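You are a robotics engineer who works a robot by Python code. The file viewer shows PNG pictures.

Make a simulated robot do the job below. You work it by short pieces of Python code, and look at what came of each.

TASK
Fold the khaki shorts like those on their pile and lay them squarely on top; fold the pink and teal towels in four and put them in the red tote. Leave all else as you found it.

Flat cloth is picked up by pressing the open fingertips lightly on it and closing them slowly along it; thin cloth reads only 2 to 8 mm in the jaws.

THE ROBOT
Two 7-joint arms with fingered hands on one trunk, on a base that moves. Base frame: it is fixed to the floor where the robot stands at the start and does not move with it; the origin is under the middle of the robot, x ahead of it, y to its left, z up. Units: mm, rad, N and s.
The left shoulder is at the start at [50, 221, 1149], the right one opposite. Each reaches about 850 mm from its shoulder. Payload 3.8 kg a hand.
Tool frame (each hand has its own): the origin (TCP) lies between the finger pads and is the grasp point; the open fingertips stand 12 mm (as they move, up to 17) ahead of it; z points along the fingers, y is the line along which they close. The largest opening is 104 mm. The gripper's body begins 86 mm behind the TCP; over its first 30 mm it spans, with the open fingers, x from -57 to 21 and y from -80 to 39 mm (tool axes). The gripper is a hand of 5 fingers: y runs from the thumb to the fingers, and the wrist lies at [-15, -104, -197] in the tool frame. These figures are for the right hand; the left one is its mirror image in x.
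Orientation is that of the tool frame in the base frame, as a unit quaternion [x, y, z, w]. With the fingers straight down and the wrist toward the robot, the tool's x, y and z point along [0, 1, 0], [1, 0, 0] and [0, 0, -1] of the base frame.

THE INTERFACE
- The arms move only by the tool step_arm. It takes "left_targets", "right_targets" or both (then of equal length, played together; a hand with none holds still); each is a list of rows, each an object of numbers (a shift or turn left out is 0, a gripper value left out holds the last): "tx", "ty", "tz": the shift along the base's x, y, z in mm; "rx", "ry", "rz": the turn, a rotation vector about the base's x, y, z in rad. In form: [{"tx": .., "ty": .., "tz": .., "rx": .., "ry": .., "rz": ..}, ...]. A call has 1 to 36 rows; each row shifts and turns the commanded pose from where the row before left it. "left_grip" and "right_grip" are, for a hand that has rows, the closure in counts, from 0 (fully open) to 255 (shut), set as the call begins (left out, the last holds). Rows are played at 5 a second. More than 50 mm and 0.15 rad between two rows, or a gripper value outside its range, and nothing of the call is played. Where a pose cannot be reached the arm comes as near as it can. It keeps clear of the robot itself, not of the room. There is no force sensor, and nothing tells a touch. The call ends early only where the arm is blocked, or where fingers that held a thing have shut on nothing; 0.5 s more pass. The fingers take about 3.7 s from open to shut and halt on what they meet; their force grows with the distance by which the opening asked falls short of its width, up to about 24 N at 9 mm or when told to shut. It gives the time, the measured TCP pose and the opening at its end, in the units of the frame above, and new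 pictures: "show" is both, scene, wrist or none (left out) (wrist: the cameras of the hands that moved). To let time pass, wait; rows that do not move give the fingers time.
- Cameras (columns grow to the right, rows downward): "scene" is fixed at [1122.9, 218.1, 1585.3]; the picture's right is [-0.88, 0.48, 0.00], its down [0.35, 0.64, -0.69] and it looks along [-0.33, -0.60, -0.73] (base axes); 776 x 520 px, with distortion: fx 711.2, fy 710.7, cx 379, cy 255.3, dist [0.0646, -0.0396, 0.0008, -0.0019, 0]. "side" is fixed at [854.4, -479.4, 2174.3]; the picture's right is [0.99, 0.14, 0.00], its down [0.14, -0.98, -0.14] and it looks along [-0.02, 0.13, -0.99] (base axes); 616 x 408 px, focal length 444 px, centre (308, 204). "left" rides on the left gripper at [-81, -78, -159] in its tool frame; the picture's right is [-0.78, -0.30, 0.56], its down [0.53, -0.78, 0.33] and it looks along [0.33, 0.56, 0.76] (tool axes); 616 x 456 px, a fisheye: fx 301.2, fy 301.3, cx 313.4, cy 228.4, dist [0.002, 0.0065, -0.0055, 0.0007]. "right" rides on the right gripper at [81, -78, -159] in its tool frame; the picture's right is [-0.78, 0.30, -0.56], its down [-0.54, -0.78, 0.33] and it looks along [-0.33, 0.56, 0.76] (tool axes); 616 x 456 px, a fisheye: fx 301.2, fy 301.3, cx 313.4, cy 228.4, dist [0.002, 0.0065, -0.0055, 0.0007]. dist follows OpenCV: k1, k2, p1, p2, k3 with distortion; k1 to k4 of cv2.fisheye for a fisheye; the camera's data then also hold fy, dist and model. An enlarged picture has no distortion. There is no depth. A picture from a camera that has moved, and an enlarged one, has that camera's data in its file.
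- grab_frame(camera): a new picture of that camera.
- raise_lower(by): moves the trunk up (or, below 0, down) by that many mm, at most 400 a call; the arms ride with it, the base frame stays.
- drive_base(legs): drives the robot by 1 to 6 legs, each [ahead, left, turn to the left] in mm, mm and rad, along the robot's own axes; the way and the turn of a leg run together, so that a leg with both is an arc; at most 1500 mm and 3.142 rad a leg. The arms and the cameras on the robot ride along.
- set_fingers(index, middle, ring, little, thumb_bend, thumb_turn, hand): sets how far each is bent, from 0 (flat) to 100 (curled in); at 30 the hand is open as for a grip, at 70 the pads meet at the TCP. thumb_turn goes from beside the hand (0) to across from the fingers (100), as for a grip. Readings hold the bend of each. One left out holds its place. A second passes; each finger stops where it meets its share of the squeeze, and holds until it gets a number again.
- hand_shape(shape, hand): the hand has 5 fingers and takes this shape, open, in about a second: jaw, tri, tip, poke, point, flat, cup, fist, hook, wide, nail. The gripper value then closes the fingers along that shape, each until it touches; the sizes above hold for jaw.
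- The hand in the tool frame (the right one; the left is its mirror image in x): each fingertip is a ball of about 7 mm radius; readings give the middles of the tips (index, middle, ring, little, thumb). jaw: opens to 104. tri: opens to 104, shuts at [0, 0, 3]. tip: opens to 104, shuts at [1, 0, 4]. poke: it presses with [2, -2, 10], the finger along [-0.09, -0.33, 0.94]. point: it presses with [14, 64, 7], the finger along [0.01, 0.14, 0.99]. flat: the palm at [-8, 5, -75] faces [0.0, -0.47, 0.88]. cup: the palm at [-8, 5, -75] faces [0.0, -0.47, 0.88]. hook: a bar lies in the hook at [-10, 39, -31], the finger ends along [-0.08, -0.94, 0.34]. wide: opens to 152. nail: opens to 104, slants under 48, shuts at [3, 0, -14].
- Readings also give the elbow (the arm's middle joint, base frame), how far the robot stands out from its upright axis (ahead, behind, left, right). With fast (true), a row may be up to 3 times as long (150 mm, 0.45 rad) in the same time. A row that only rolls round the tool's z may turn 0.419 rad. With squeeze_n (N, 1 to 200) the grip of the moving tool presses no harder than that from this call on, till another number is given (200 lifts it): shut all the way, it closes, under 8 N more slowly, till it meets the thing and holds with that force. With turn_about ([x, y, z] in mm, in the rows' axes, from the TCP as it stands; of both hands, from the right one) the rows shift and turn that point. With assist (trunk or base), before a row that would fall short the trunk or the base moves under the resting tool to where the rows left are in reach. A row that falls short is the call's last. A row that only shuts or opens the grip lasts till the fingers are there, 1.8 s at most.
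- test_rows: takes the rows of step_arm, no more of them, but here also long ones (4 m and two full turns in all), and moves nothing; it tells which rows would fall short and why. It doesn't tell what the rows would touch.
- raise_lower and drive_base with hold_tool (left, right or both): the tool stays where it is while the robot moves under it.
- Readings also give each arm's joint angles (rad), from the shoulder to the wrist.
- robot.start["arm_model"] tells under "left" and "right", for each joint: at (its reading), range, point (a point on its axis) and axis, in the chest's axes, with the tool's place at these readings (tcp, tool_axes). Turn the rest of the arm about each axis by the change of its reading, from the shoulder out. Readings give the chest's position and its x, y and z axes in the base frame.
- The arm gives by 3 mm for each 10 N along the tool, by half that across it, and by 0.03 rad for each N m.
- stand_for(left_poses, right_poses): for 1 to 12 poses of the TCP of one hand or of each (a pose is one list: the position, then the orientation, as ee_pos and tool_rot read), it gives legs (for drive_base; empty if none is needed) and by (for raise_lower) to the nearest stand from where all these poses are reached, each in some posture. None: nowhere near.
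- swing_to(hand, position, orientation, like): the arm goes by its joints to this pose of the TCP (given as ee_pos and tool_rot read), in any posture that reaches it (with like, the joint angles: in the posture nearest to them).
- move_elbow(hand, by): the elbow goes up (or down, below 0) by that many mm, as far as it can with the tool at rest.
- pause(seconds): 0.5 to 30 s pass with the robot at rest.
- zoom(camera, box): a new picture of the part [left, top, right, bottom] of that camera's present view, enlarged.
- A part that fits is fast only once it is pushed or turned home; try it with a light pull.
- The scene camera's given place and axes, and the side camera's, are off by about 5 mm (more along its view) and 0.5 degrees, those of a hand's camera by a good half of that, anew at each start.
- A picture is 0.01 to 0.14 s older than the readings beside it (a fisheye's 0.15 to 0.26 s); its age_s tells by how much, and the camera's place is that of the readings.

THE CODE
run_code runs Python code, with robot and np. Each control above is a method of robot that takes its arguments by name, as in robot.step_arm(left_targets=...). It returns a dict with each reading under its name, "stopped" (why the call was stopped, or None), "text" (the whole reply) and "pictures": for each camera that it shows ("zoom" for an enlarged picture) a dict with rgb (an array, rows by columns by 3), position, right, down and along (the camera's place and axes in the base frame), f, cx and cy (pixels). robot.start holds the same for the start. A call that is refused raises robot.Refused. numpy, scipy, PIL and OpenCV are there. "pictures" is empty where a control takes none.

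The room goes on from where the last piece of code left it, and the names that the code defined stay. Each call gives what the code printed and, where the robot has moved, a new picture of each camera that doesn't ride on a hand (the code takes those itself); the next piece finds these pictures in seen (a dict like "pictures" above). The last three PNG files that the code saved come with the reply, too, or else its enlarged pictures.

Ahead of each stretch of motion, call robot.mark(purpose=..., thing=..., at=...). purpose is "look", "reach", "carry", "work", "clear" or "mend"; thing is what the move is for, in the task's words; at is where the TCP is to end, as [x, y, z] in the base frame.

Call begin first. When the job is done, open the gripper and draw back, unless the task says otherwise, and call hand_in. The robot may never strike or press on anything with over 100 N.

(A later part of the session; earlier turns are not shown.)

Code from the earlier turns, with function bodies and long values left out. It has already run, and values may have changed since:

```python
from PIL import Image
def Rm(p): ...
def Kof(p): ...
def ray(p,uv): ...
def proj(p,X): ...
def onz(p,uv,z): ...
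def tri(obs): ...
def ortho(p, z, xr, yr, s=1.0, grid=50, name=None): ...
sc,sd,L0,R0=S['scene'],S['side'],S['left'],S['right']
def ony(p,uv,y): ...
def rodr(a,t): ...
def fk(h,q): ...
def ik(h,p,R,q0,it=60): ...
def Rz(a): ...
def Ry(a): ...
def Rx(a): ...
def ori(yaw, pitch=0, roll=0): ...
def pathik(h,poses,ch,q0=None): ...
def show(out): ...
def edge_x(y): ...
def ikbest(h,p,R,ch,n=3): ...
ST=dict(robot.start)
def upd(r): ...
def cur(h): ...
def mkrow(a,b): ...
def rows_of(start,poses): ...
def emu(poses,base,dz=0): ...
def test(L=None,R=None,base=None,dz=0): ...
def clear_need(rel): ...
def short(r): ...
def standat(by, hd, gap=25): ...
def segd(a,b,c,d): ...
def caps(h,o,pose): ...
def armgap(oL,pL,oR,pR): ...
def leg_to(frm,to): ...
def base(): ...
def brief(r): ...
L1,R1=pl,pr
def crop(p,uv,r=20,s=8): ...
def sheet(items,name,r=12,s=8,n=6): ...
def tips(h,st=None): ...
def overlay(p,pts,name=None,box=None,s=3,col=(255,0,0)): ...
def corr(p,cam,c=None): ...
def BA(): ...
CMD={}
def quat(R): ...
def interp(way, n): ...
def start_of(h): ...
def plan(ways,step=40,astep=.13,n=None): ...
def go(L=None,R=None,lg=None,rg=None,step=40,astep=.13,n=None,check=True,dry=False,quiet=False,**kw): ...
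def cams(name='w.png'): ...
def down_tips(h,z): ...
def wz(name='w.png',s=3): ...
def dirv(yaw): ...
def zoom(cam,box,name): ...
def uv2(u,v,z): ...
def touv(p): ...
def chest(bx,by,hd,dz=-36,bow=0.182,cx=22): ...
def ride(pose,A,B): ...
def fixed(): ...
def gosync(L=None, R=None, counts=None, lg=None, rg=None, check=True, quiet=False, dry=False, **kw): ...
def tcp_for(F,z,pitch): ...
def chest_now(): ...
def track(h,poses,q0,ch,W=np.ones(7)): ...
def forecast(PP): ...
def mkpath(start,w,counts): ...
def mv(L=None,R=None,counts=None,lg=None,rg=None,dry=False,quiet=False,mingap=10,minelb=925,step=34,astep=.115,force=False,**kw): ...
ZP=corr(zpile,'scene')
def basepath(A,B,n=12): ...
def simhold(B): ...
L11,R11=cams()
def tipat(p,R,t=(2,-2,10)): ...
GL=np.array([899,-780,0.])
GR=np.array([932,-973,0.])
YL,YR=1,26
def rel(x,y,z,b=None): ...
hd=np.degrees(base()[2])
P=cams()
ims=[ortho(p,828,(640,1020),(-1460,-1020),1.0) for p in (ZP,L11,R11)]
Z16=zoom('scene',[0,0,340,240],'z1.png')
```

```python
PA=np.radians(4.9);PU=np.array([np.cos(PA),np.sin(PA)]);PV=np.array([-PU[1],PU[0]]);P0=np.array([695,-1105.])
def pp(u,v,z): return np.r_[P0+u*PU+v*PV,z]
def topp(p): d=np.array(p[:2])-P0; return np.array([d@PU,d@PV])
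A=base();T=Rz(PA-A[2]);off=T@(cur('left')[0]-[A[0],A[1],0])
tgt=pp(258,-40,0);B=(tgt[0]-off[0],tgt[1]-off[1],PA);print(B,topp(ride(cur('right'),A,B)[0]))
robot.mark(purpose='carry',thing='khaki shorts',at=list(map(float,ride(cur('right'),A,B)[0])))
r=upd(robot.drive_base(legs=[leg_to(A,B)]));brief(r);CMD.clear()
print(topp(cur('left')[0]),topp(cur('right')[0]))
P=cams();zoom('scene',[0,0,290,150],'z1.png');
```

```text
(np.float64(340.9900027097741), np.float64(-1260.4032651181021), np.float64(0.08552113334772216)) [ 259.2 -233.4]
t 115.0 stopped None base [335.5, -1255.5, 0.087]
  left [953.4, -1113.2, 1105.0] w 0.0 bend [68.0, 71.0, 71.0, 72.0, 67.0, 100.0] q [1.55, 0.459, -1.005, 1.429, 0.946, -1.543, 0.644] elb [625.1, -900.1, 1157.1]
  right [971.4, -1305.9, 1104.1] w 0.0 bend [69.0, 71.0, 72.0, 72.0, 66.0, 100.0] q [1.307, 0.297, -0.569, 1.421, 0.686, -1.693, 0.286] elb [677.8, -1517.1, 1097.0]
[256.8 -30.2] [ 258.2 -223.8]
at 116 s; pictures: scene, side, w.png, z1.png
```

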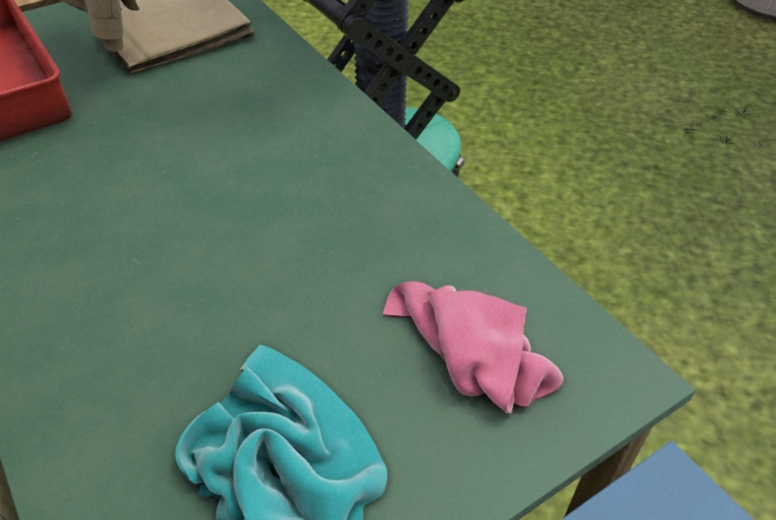

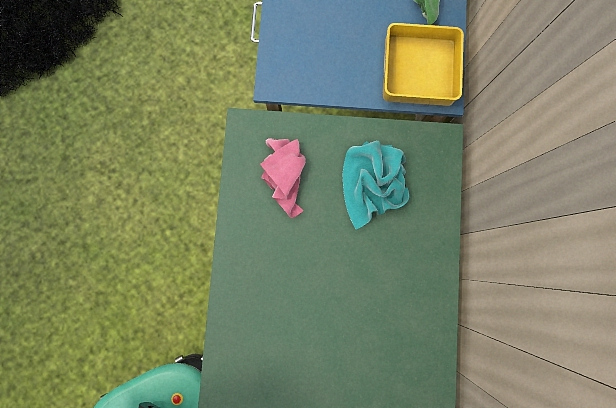

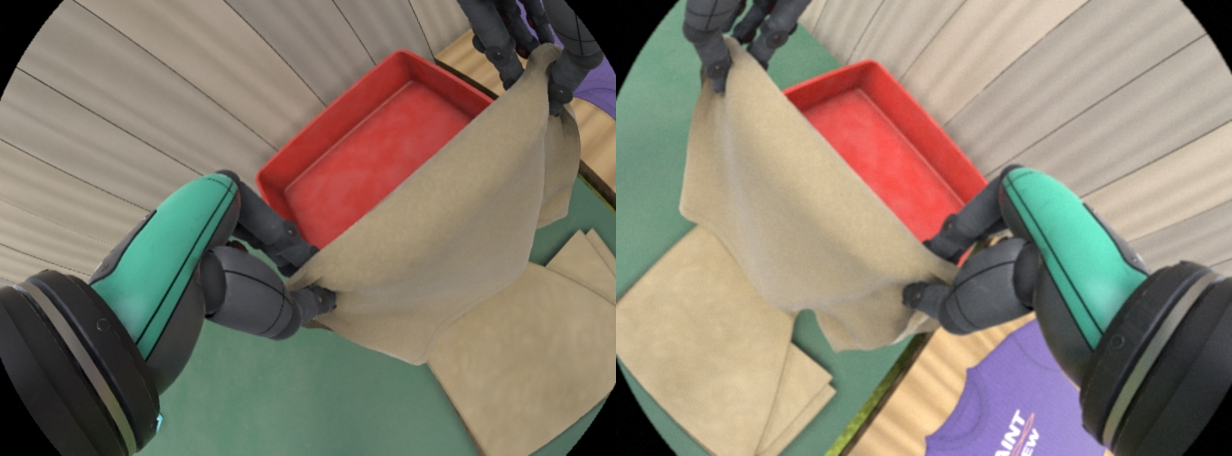

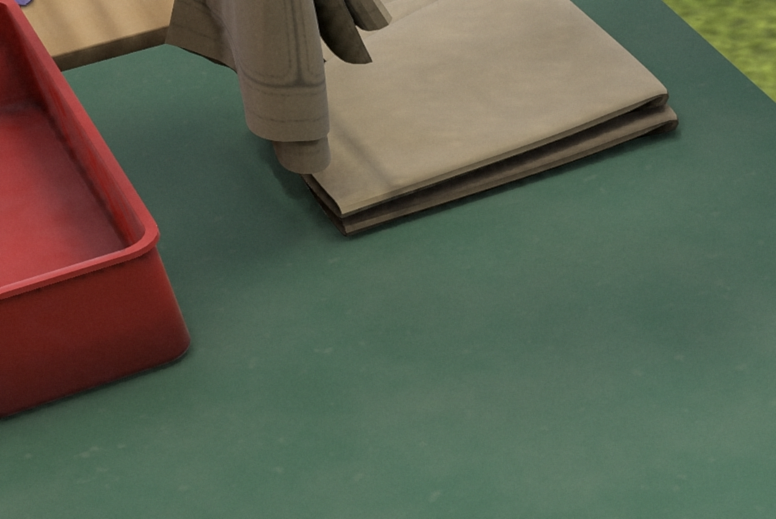

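```python
pa=np.degrees(PA);yl,yr=pa-9,pa+15
def pair(u,z,pt): return (pp(u,-44,z),Rz(PA)@Ry(-np.radians(pt))@ori(-9)),(pp(u+1,-242,z),Rz(PA)@Ry(-np.radians(pt))@ori(15))
way=[pair(318,1085,14),pair(316,1052,18),pair(283,1008,22),pair(215,960,25),pair(130,905,25),pair(70,868,25),pair(39,858,25)]
mv(L=[w[0] for w in way],R=[w[1] for w in way],counts=[4,2,3,4,5,4,3],dry=True)
robot.mark(purpose='carry',thing='khaki shorts',at=list(map(float,way[-1][1][0])))
mv(L=[w[0] for w in way[:4]],R=[w[1] for w in way[:4]],counts=[5,3,3,4])
P=cams();zoom('scene',[0,0,290,150],'z1.png');
```

```text
PLAN [4, 2, 3, 4, 5, 4, 3] every row is in reach gap 21 elbow over table {'left': 1040, 'right': 980} {'left_targets': (25, 0.06), 'right_targets': (25, 0.06)}
   left [ 0.77  0.88 -1.43  2.38 -0.31 -1.37  1.39] [ 475. -812. 1015.]
   right [-0.04  0.83 -0.59  2.44 -0.26 -1.    0.84] [  410. -1674.   966.]
t 121.5 stopped None
  left [912.6, -1132.3, 961.0] err [-0.4 -1.8  1. ] w 0.0 bend [67.0, 71.0, 71.0, 72.0, 67.0] q [1.12, 0.72, -1.19, 1.98, 0.23, -1.19, 1.09] elb [554.9, -841.9, 1060.0]
  right [929.3, -1326.5, 960.6] err [-1.6  1.2  0.6] w 0.0 bend [68.0, 70.0, 72.0, 72.0, 66.0] q [0.63, 0.6, -0.59, 2.02, 0.24, -1.14, 0.52] elb [558.1, -1608.0, 971.1]
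at 122 s; pictures: scene, side, w.png, z1.png
```

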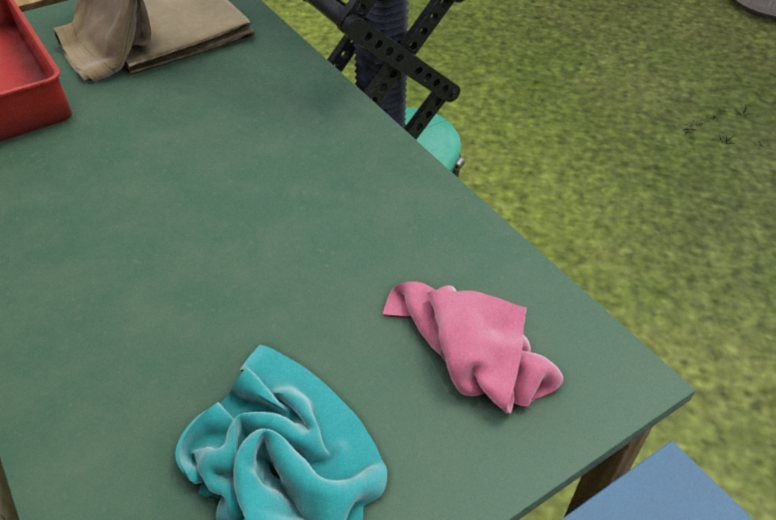

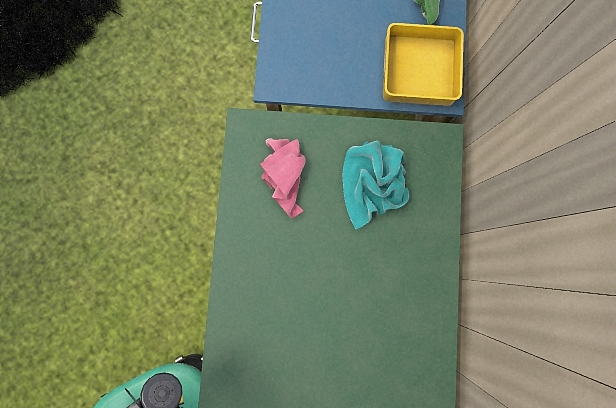

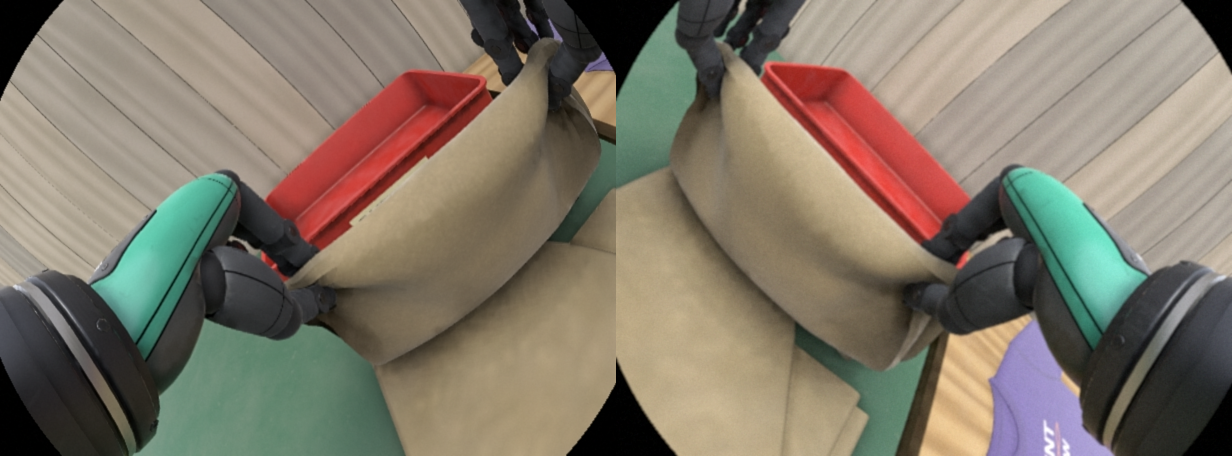

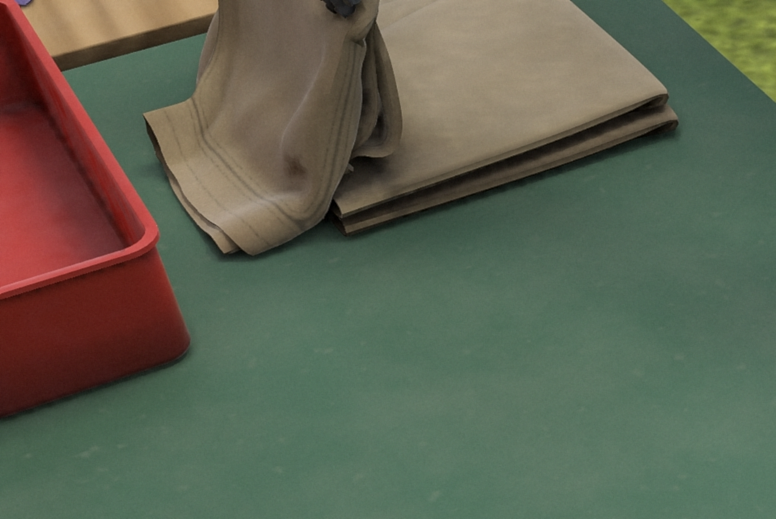

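```python
way=[pair(135,912,25),pair(75,872,24),pair(42,859,23)]
mv(L=[w[0] for w in way],R=[w[1] for w in way],counts=[5,4,3])
L17,R17=cams();Z17=zoom('scene',[0,0,290,150],'z1.png')
ims=[ortho(p,842,(640,1040),(-1460,-1020),1.0) for p in (Z17,L17,R17)]
Image.fromarray(np.hstack(ims)).save('o1.png')
```

```text
t 124.7 stopped None
  left [742.7, -1146.0, 861.8] err [ 2.1 -0.7  2.8] w 0.0 bend [67.0, 71.0, 71.0, 72.0, 67.0] q [0.77, 0.88, -1.39, 2.38, -0.24, -1.36, 1.36] elb [476.0, -813.1, 1014.9]
  right [758.5, -1341.0, 859.4] err [-0.   1.4  0.4] w 0.0 bend [68.0, 70.0, 72.0, 72.0, 66.0] q [0.0, 0.82, -0.6, 2.44, -0.2, -1.04, 0.8] elb [418.1, -1671.0, 963.9]
at 125 s; pictures: scene, side, w.png, z1.png, o1.png
```

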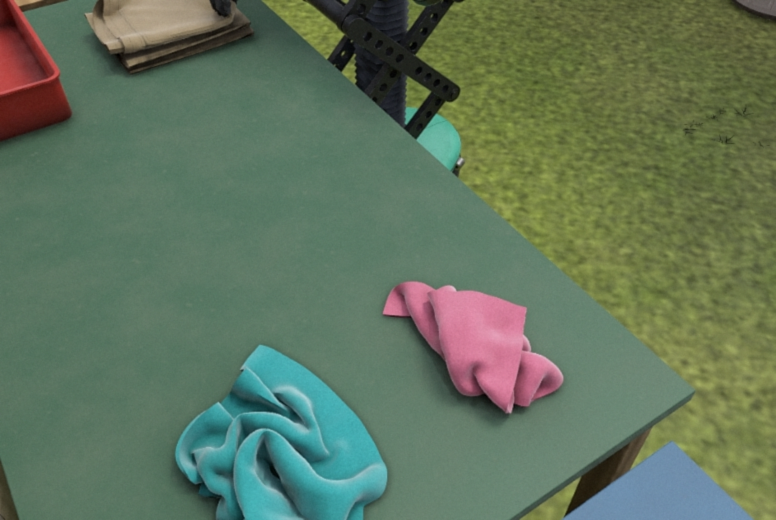

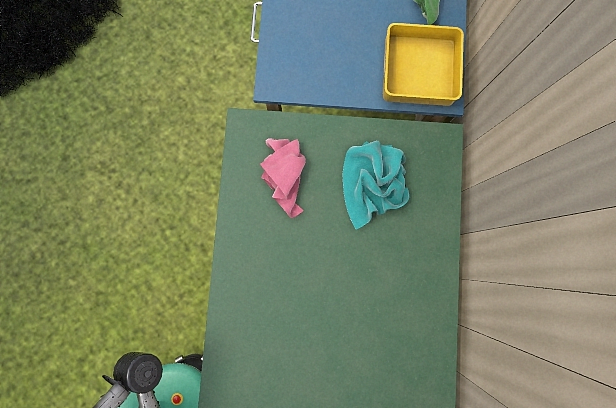

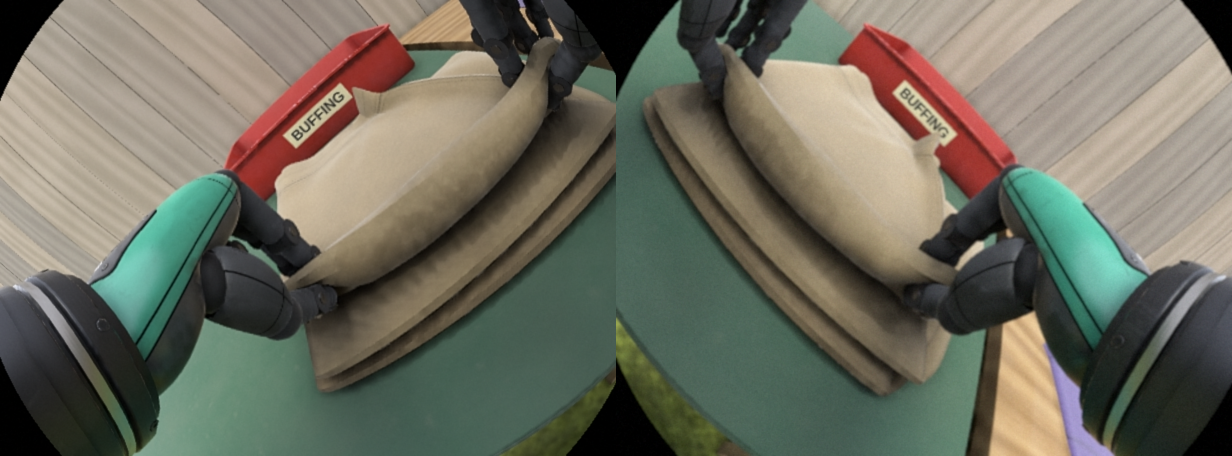

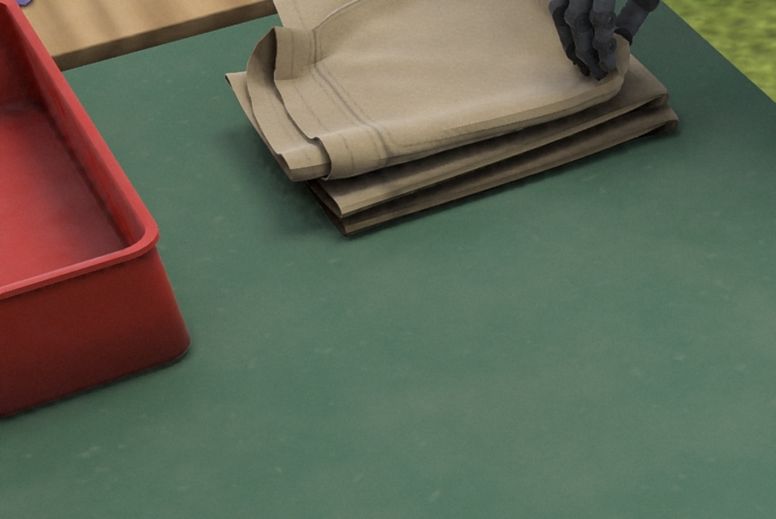

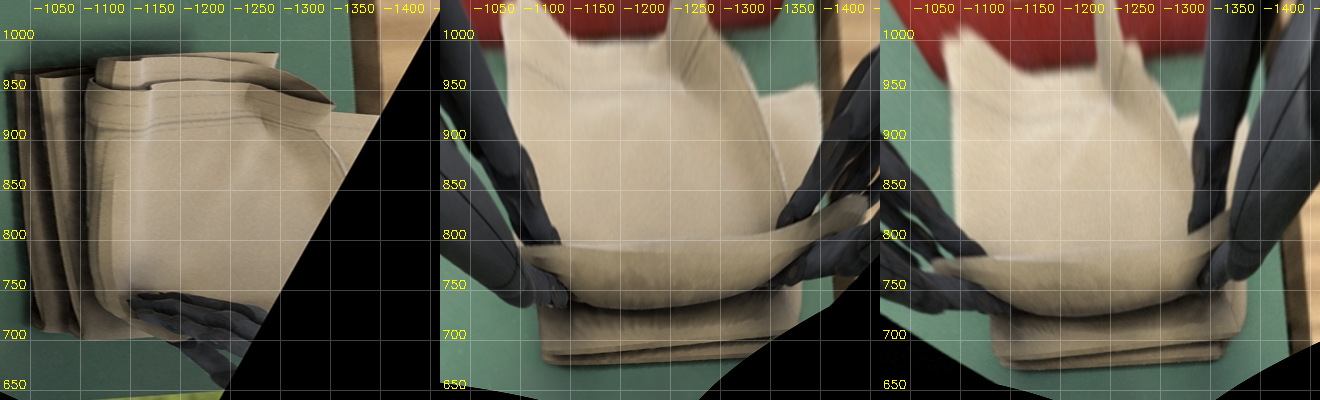

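```python
def pair(u,z,pt,dv=0): return (pp(u,-44+dv,z),Rz(PA)@Ry(-np.radians(pt))@ori(-9)),(pp(u+1,-242+dv,z-1),Rz(PA)@Ry(-np.radians(pt))@ori(15))
way=[pair(33,866,20,3)]
mv(L=[w[0] for w in way],R=[w[1] for w in way],counts=[2])
way=[pair(24,873,16,3),pair(-22,882,3,3),pair(-10,935,0,3)]
robot.mark(purpose='clear',thing='khaki shorts',at=list(map(float,way[-1][1][0])))
mv(L=[w[0] for w in way],R=[w[1] for w in way],counts=[7,4,3],lg=110,rg=110)
L18,R18=cams();Z18=zoom('scene',[0,0,290,150],'z1.png')
ims=[ortho(p,850,(640,1040),(-1460,-1020),1.0) for p in (Z18,L18,R18)]
Image.fromarray(np.hstack(ims)).save('o1.png')
```

```text
t 125.6 stopped None
  left [731.8, -1144.4, 867.1] err [ 0.4 -1.4  1.1] w 0.0 bend [67.0, 71.0, 71.0, 72.0, 67.0] q [0.8, 0.9, -1.39, 2.42, -0.15, -1.4, 1.34] elb [478.0, -809.0, 1022.0]
  right [748.7, -1339.5, 865.2] err [-0.6  0.7  0.2] w 0.0 bend [68.0, 70.0, 72.0, 72.0, 66.0] q [0.02, 0.82, -0.6, 2.47, -0.13, -1.12, 0.78] elb [422.1, -1671.0, 964.0]
PLAN [7, 4, 3] left hand would fall short: row 10, 12 (row 10: joint 4 at its end (1 is at the shoulder); short by 7.0 mm and 0.017 rad; the last pose is in reach with the trunk moved by 50.0 mm; with assist the robot looks for a place from which the rows are in reach) | right hand would fall short: row 9, 10, 11, 12, 13 (row 9: joint 4 at its end (1 is at the shoulder); short by 17.0 mm and 0.052 rad; the last pose is in reach with the trunk moved by 50.0 mm; with assist the robot looks for a place from which the rows are in reach) gap 22 elbow over table {'left': 2000, 'right': 2000} {'left_targets': (25, 0.06), 'right_targets': (25, 0.06)}
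   left [ 0.96  0.85 -1.11  2.51  0.57 -1.68  1.23] [ 513. -815. 1047.]
   right [ 0.32  0.72 -0.47  2.51  0.48 -1.7   0.68] [  489. -1646.   960.]
Traceback (most recent call last):
  File "code65", line 6, in <module>
    mv(L=[w[0] for w in way],R=[w[1] for w in way],counts=[7,4,3],lg=110,rg=110)
    ~~^^^^^^^^^^^^^^^^^^^^^^^^^^^^^^^^^^^^^^^^^^^^^^^^^^^^^^^^^^^^^^^^^^^^^^^^^^
  File "code38", line 34, in mv
    if not force: raise RuntimeError('plan refused')
                  ^^^^^^^^^^^^^^^^^^^^^^^^^^^^^^^^^^
RuntimeError: plan refused
at 126 s; pictures: scene, side
```

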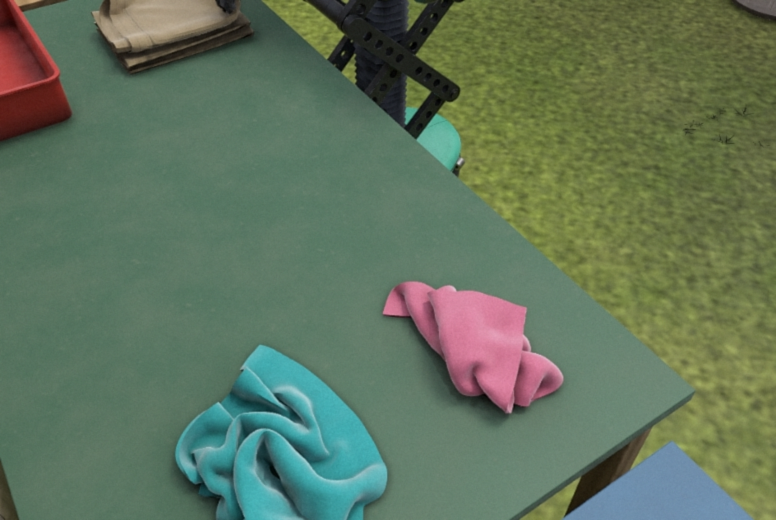

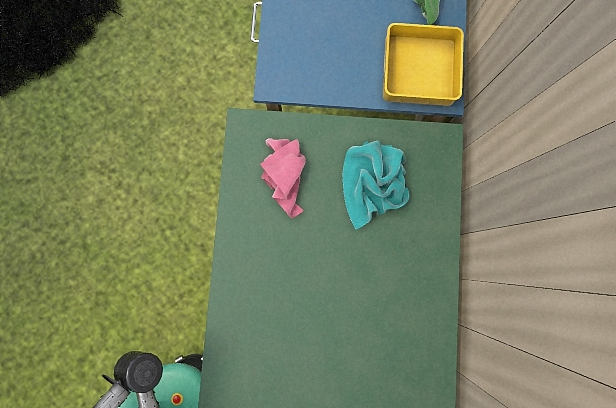

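```python
way=[pair(26,872,13,3),pair(-12,880,-8,3),pair(20,940,-6,3)]
robot.mark(purpose='clear',thing='khaki shorts',at=list(map(float,way[-1][1][0])))
mv(L=[w[0] for w in way],R=[w[1] for w in way],counts=[7,4,3],lg=110,rg=110)
L18,R18=cams();Z18=zoom('scene',[0,0,290,150],'z1.png')
ims=[ortho(p,850,(640,1040),(-1460,-1020),1.0) for p in (Z18,L18,R18)]
Image.fromarray(np.hstack(ims)).save('o1.png')
```

```text
t 128.9 stopped None
  left [718.4, -1144.2, 940.5] err [-0.  -0.1  0.5] w 58.1 bend [47.0, 48.0, 47.0, 47.0, 49.0] q [1.03, 0.8, -1.06, 2.37, 0.76, -1.66, 1.14] elb [530.0, -822.0, 1056.0]
  right [735.8, -1340.9, 939.4] err [-0.5  0.4  0.4] w 58.5 bend [47.0, 47.0, 47.0, 47.0, 49.0] q [0.48, 0.64, -0.47, 2.41, 0.61, -1.79, 0.63] elb [526.0, -1623.0, 960.9]
at 129 s; pictures: scene, side, w.png, z1.png, o1.png
```

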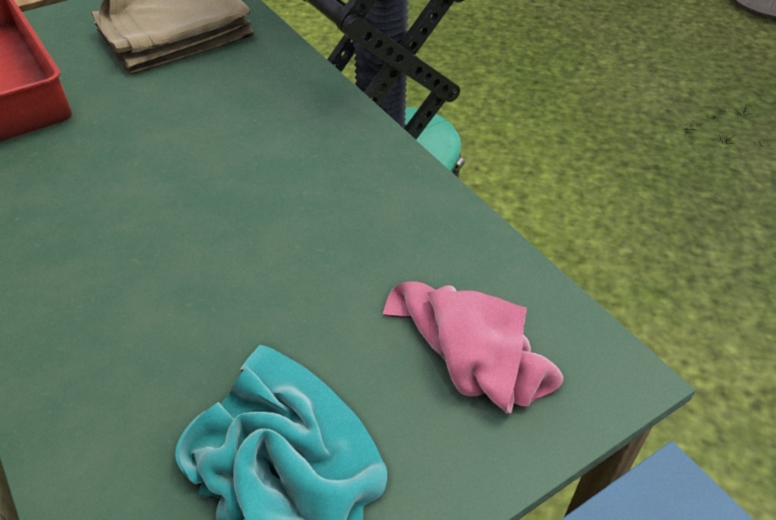

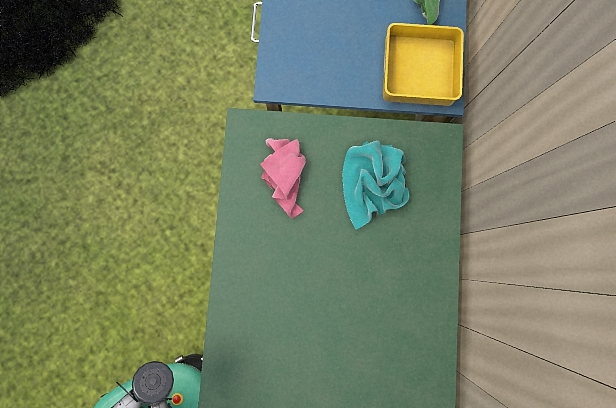

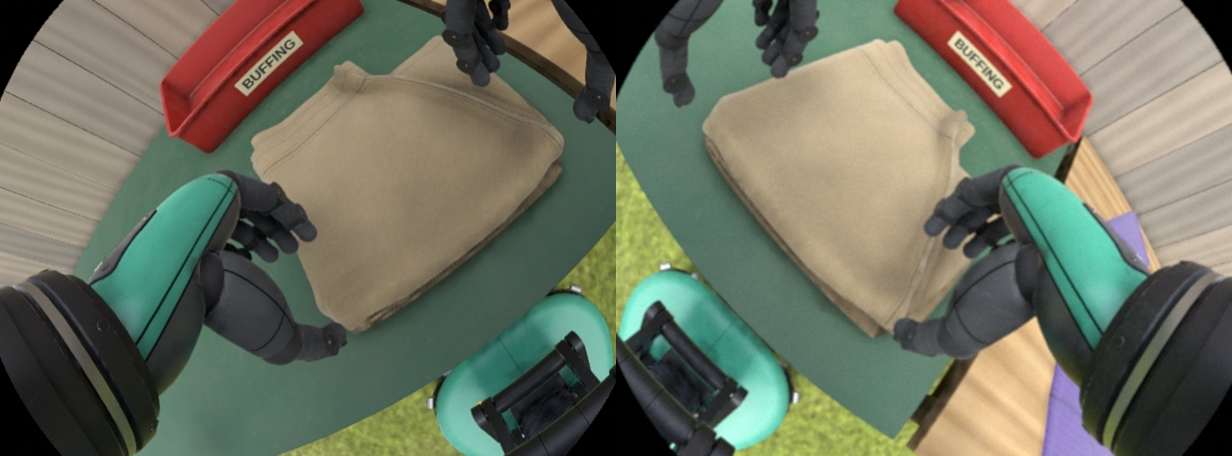

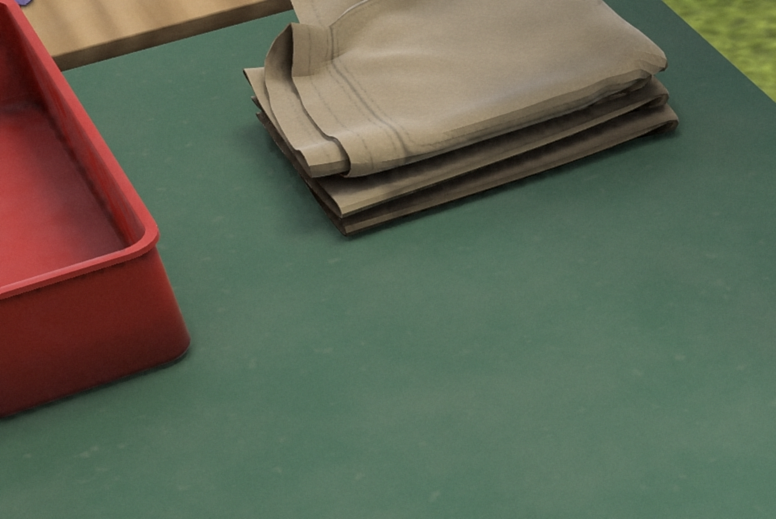

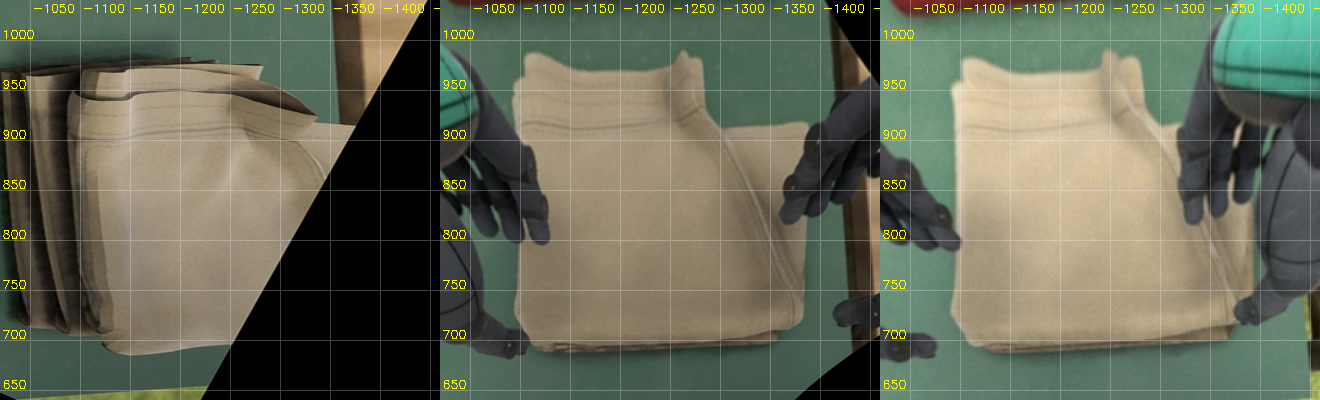

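```python
zl_=zoom('left',[310,40,400,130],'z1.png');zr_=zoom('right',[300,85,390,175],'z2.png')
print(tri([(Z18,(293,24)),(L18,(334,66)),(R18,(334,111))]))
print(tri([(Z18,(293,24)),(L18,(334,66))]),tri([(Z18,(293,24)),(R18,(334,111))]))
print(tri([(Z18,(245,69)),(L18,(362,72)),(R18,(359,128))]))
```

```text
(array([  930.9, -1249.9,   888.6]), [array([4.6, 1. ]), array([-0.7,  5.8]), array([ 8.2, -0. ])])
(array([  934.4, -1254.4,   889.8]), [array([-2.1, -1.9]), array([0.4, 1.5])]) (array([  930.2, -1246.3,   886.6]), [array([7.5, 5.3]), array([ 5. , -1.3])])
(array([  969.8, -1280.7,   847.3]), [array([6.3, 2.2]), array([-9.5, -7.2]), array([-4.2,  7.9])])
at 129 s; pictures: z1.png, z2.png
```

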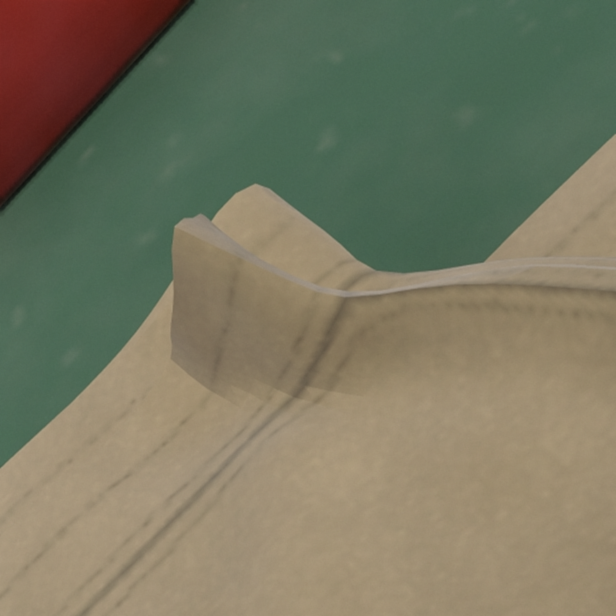

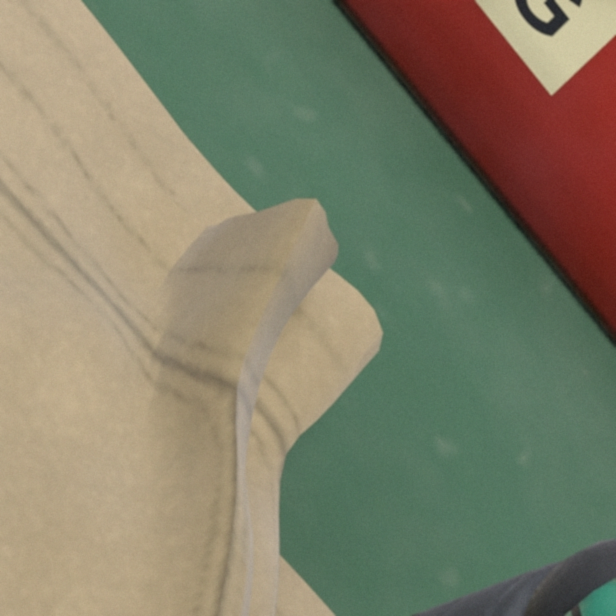

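```python
print('tip',tri([(Z18,(293,24)),(zl_,(180,222)),(zr_,(316,200))]))
print('band',tri([(Z18,(330,27)),(zl_,(345,295)),(zr_,(240,385))]))
print('foot',tri([(Z18,(293,77)),(zl_,(172,355)),(zr_,(215,228))]))
print('lower corner',tri([(Z18,(245,69)),(zl_,(255,185)),(zr_,(381,333))]))
```

```text
tip (array([  934.5, -1254.3,   890.4]), [array([-2.5, -2.6]), array([-6.7,  8. ]), array([-5.2, 10.8])])
band (array([  906.6, -1271.3,   873. ]), [array([-2.4, -2.1]), array([-5.5,  2.3]), array([-9.2,  8.6])])
foot (array([  947.2, -1241. ,   856.7]), [array([-2.2, -1.8]), array([-2.6,  1.9]), array([-7.1,  5.4])])
lower corner (array([  974.8, -1278.7,   852.8]), [array([-1.8, -1.8]), array([-3.8,  3. ]), array([-5.1,  5.9])])
at 129 s; pictures: none, as the robot has not moved
```

```python
robot.mark(purpose='work',thing='khaki shorts',at=[927,-1257,880])
mv(R=[([880,-1290,935],ori(75,4)),([927,-1257,912],ori(108,10)),([927,-1257,880],ori(110,10))],counts=[9,6,3],rg=160)
cams('w0.png')
mv(R=[([927,-1257,880],ori(110,10))],counts=[1],rg=255)
wz('w1.png');zoom('scene',[0,0,290,150],'z1.png');
```

```text
t 133.0 stopped None
  right [927.2, -1257.0, 879.5] err [ 0.2  0.  -0.5] w 39.9 bend [55.0, 55.0, 55.0, 55.0, 54.0] q [1.2, 0.13, -0.61, 0.64, 1.42, -1.62, -1.56] elb [671.0, -1469.1, 1065.1]
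t 135.7 stopped None
  right [926.8, -1256.7, 879.9] err [-0.2  0.3 -0.1] w 0.0 bend [70.0, 71.0, 72.0, 72.0, 70.0] q [1.2, 0.13, -0.61, 0.64, 1.42, -1.62, -1.56] elb [670.3, -1469.0, 1065.1]
at 136 s; pictures: scene, side, w0.png, w1.png, z1.png
```

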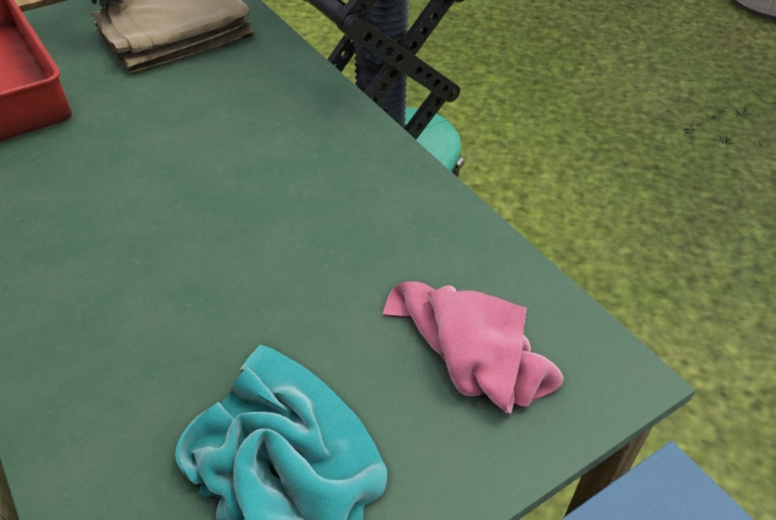

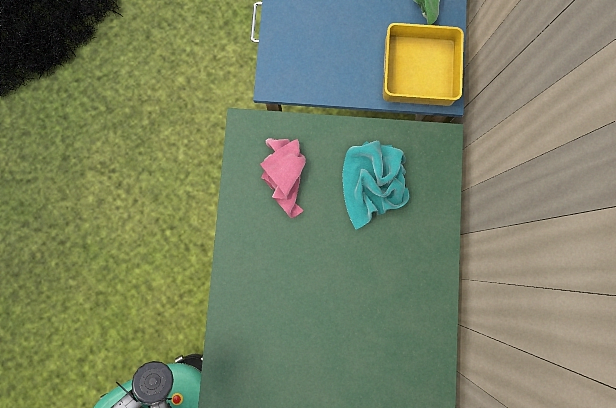

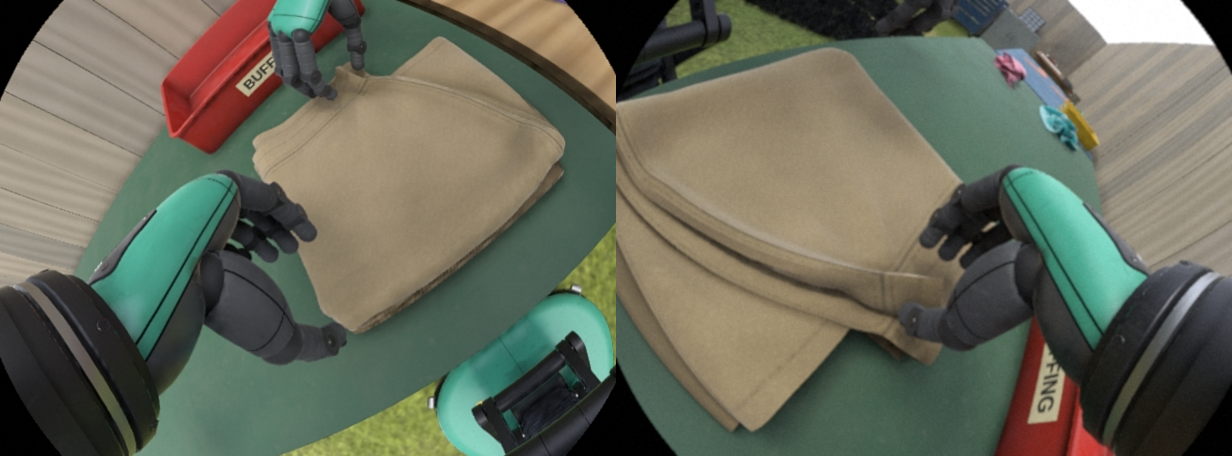

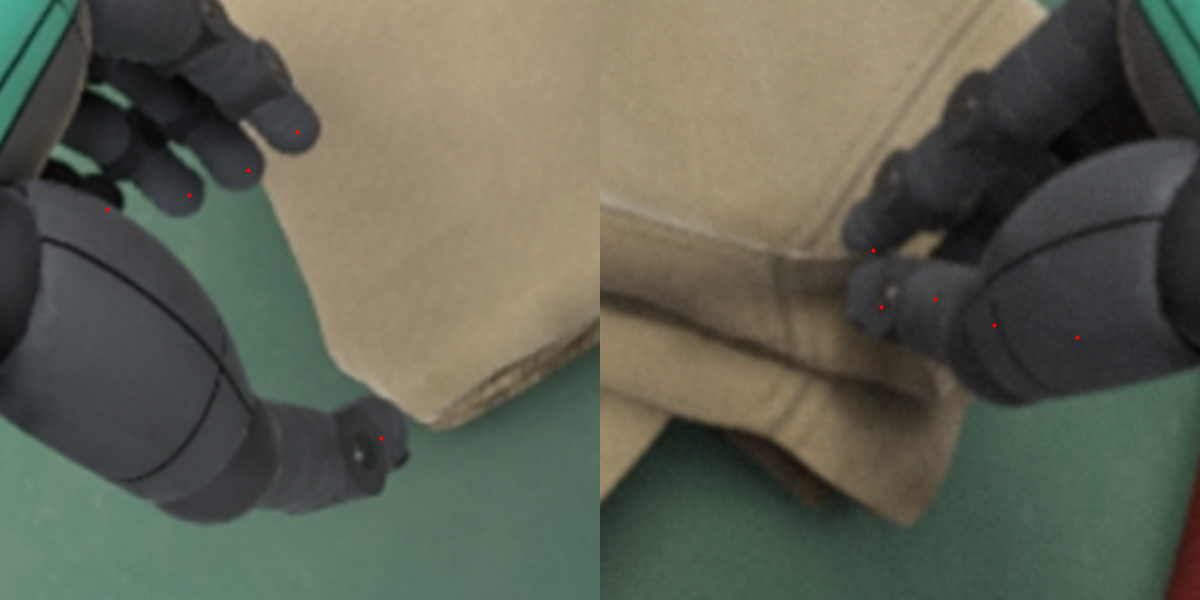

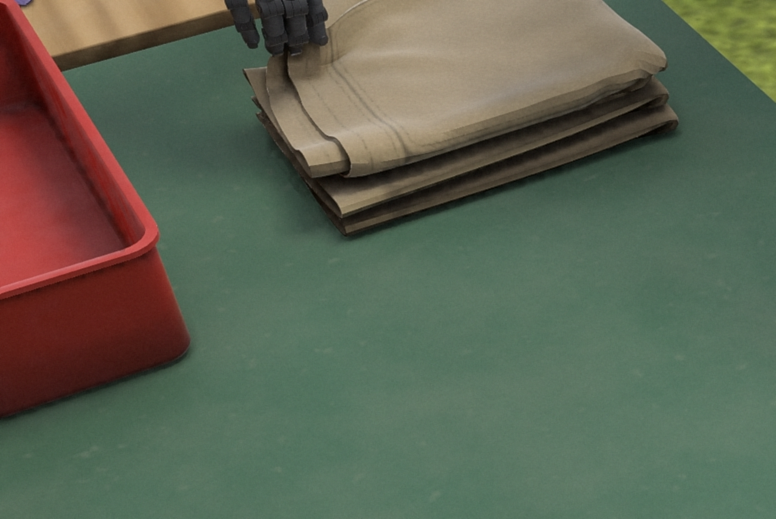

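```python
robot.mark(purpose='work',thing='khaki shorts',at=[953,-1287,868])
mv(R=[([953,-1287,868],ori(98,20))],counts=[4])
cams('w0.png')
robot.mark(purpose='clear',thing='khaki shorts',at=[900,-1330,950])
mv(R=[([954,-1296,874],ori(98,20)),([945,-1318,900],ori(92,16)),([890,-1335,955],ori(50,6))],counts=[4,2,8],rg=130)
L19,R19=cams();Z19=zoom('scene',[0,0,290,150],'z1.png')
```

```text
t 137.0 stopped None
  right [953.0, -1286.9, 867.9] err [ 0.   0.1 -0.1] w 0.0 bend [69.0, 71.0, 72.0, 72.0, 70.0] q [1.16, 0.19, -0.48, 0.56, 1.5, -1.53, -1.59] elb [664.9, -1488.9, 1055.0]
t 140.2 stopped None
  right [889.6, -1335.3, 955.6] err [-0.4 -0.3  0.6] w 50.2 bend [50.0, 50.0, 50.0, 50.0, 51.0] q [0.75, 0.61, -0.46, 1.83, 1.02, -1.34, -0.16] elb [580.9, -1612.0, 995.9]
at 140 s; pictures: scene, side, w0.png, w.png, z1.png
```

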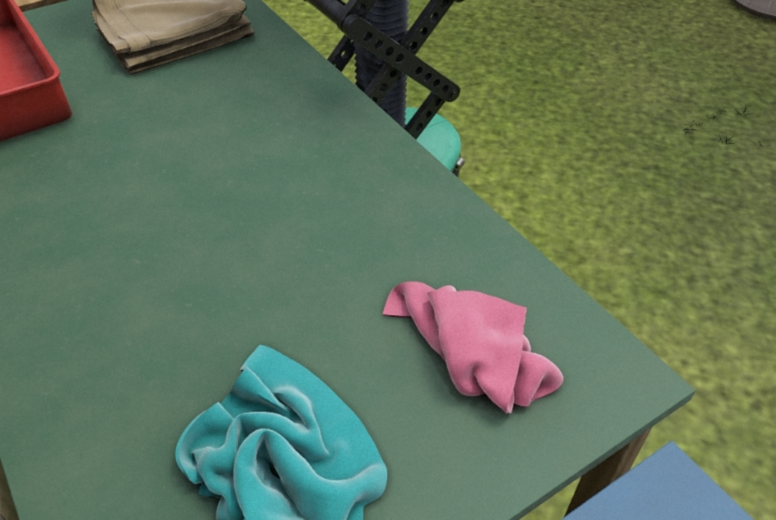

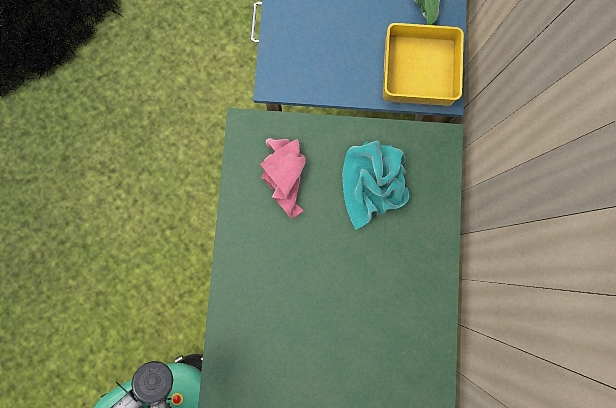

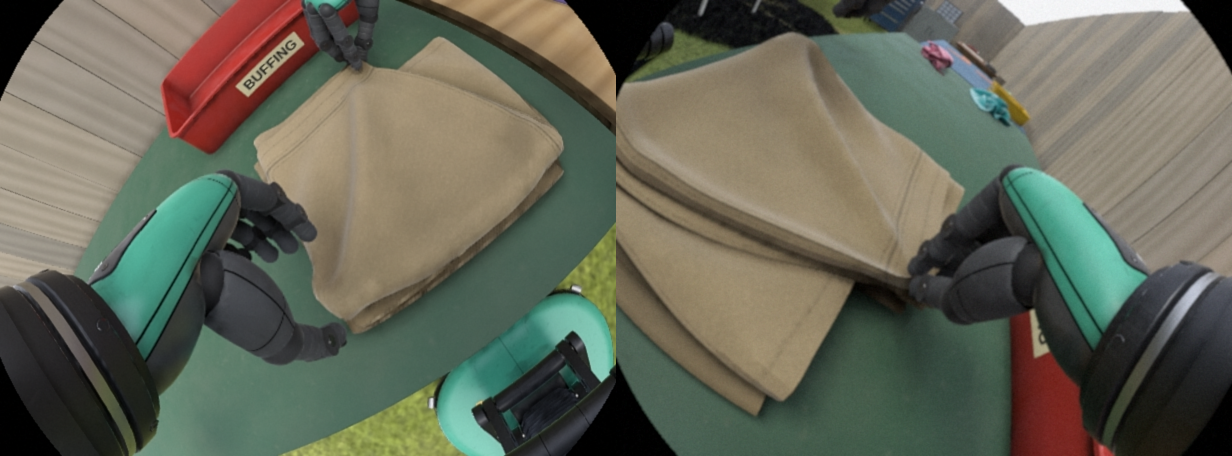

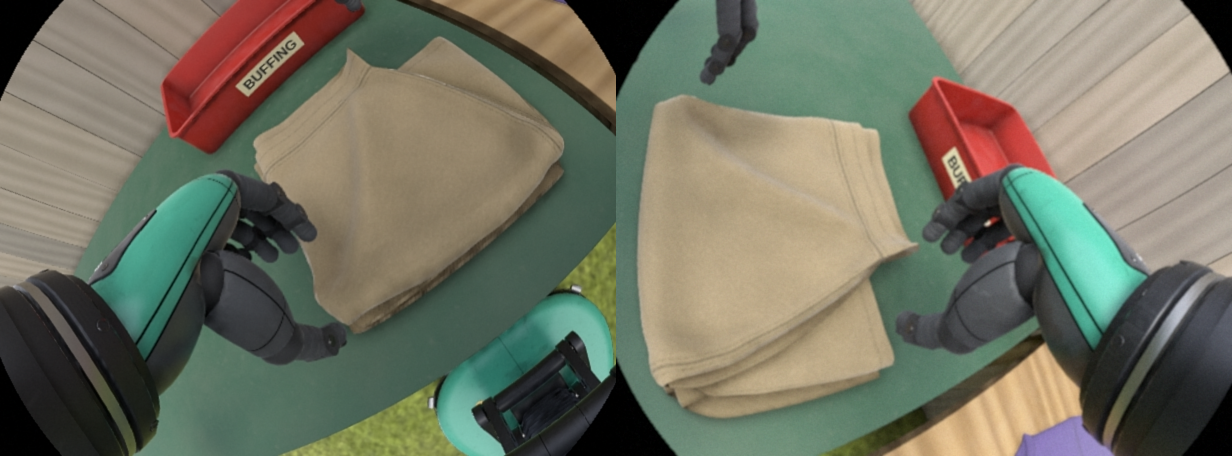

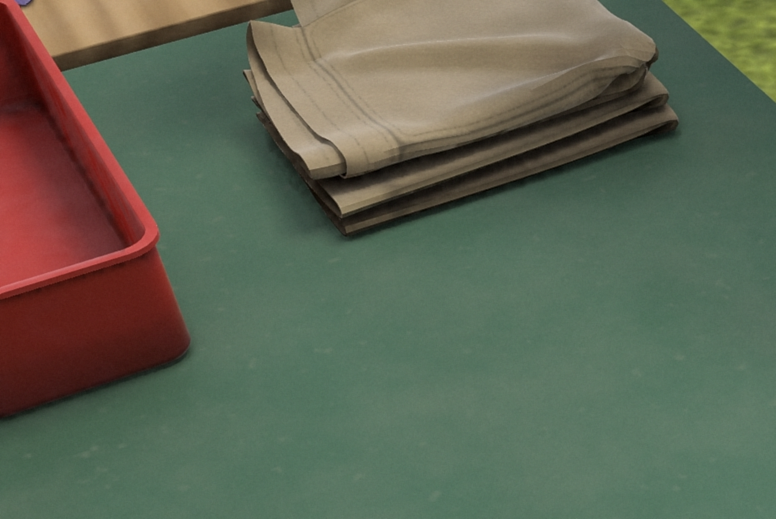

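```python
ZPs=zoom('scene',[365,265,585,425],'z1.png');ZPd=zoom('side',[235,128,335,228],'z2.png')
Image.fromarray(np.hstack([overlay(L1,np.zeros((1,3)),box=[350,290,600,456],s=3),overlay(R0,np.zeros((1,3)),box=[130,50,310,216],s=3)])).save('z3.png')
```

```text
at 140 s; pictures: z1.png, z2.png, z3.png
```

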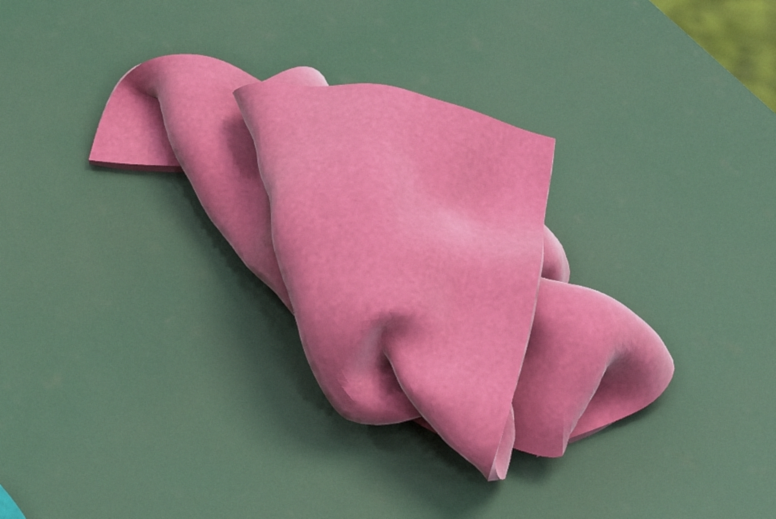

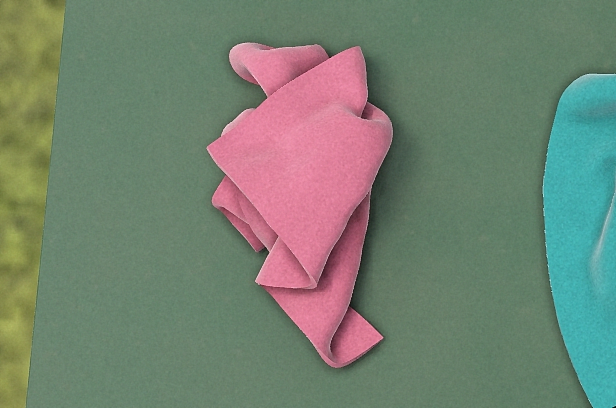

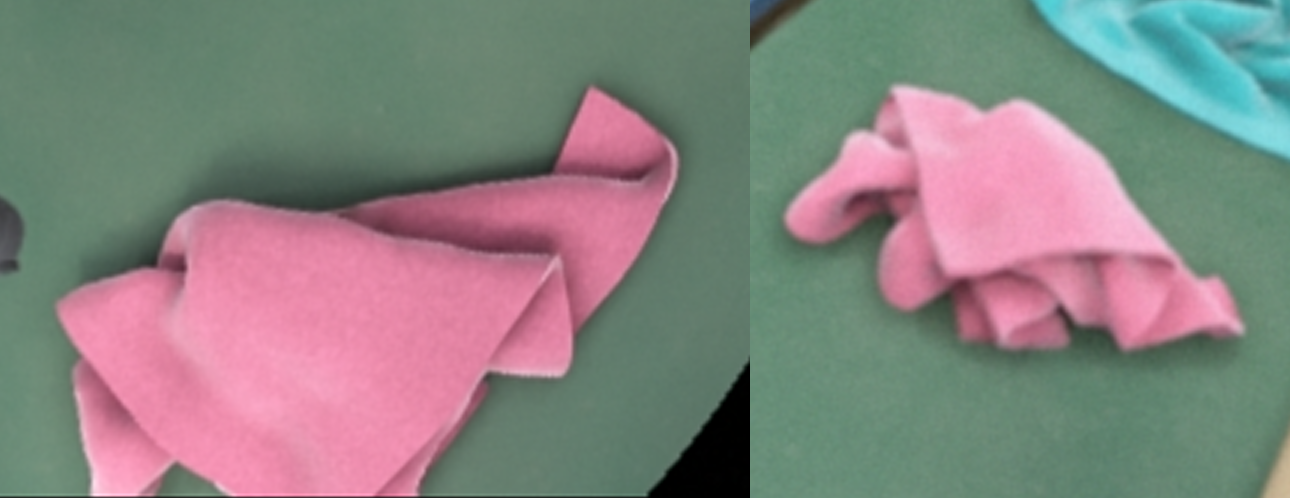

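```python
ZTs=zoom('scene',[150,330,420,520],'z1.png');ZTd=zoom('side',[325,130,430,235],'z2.png')
Image.fromarray(np.hstack([overlay(L1,np.zeros((1,3)),box=[320,100,550,280],s=3),overlay(R1,np.zeros((1,3)),box=[20,0,200,180],s=3)])).save('z3.png')
```

```text
at 140 s; pictures: z1.png, z2.png, z3.png
```

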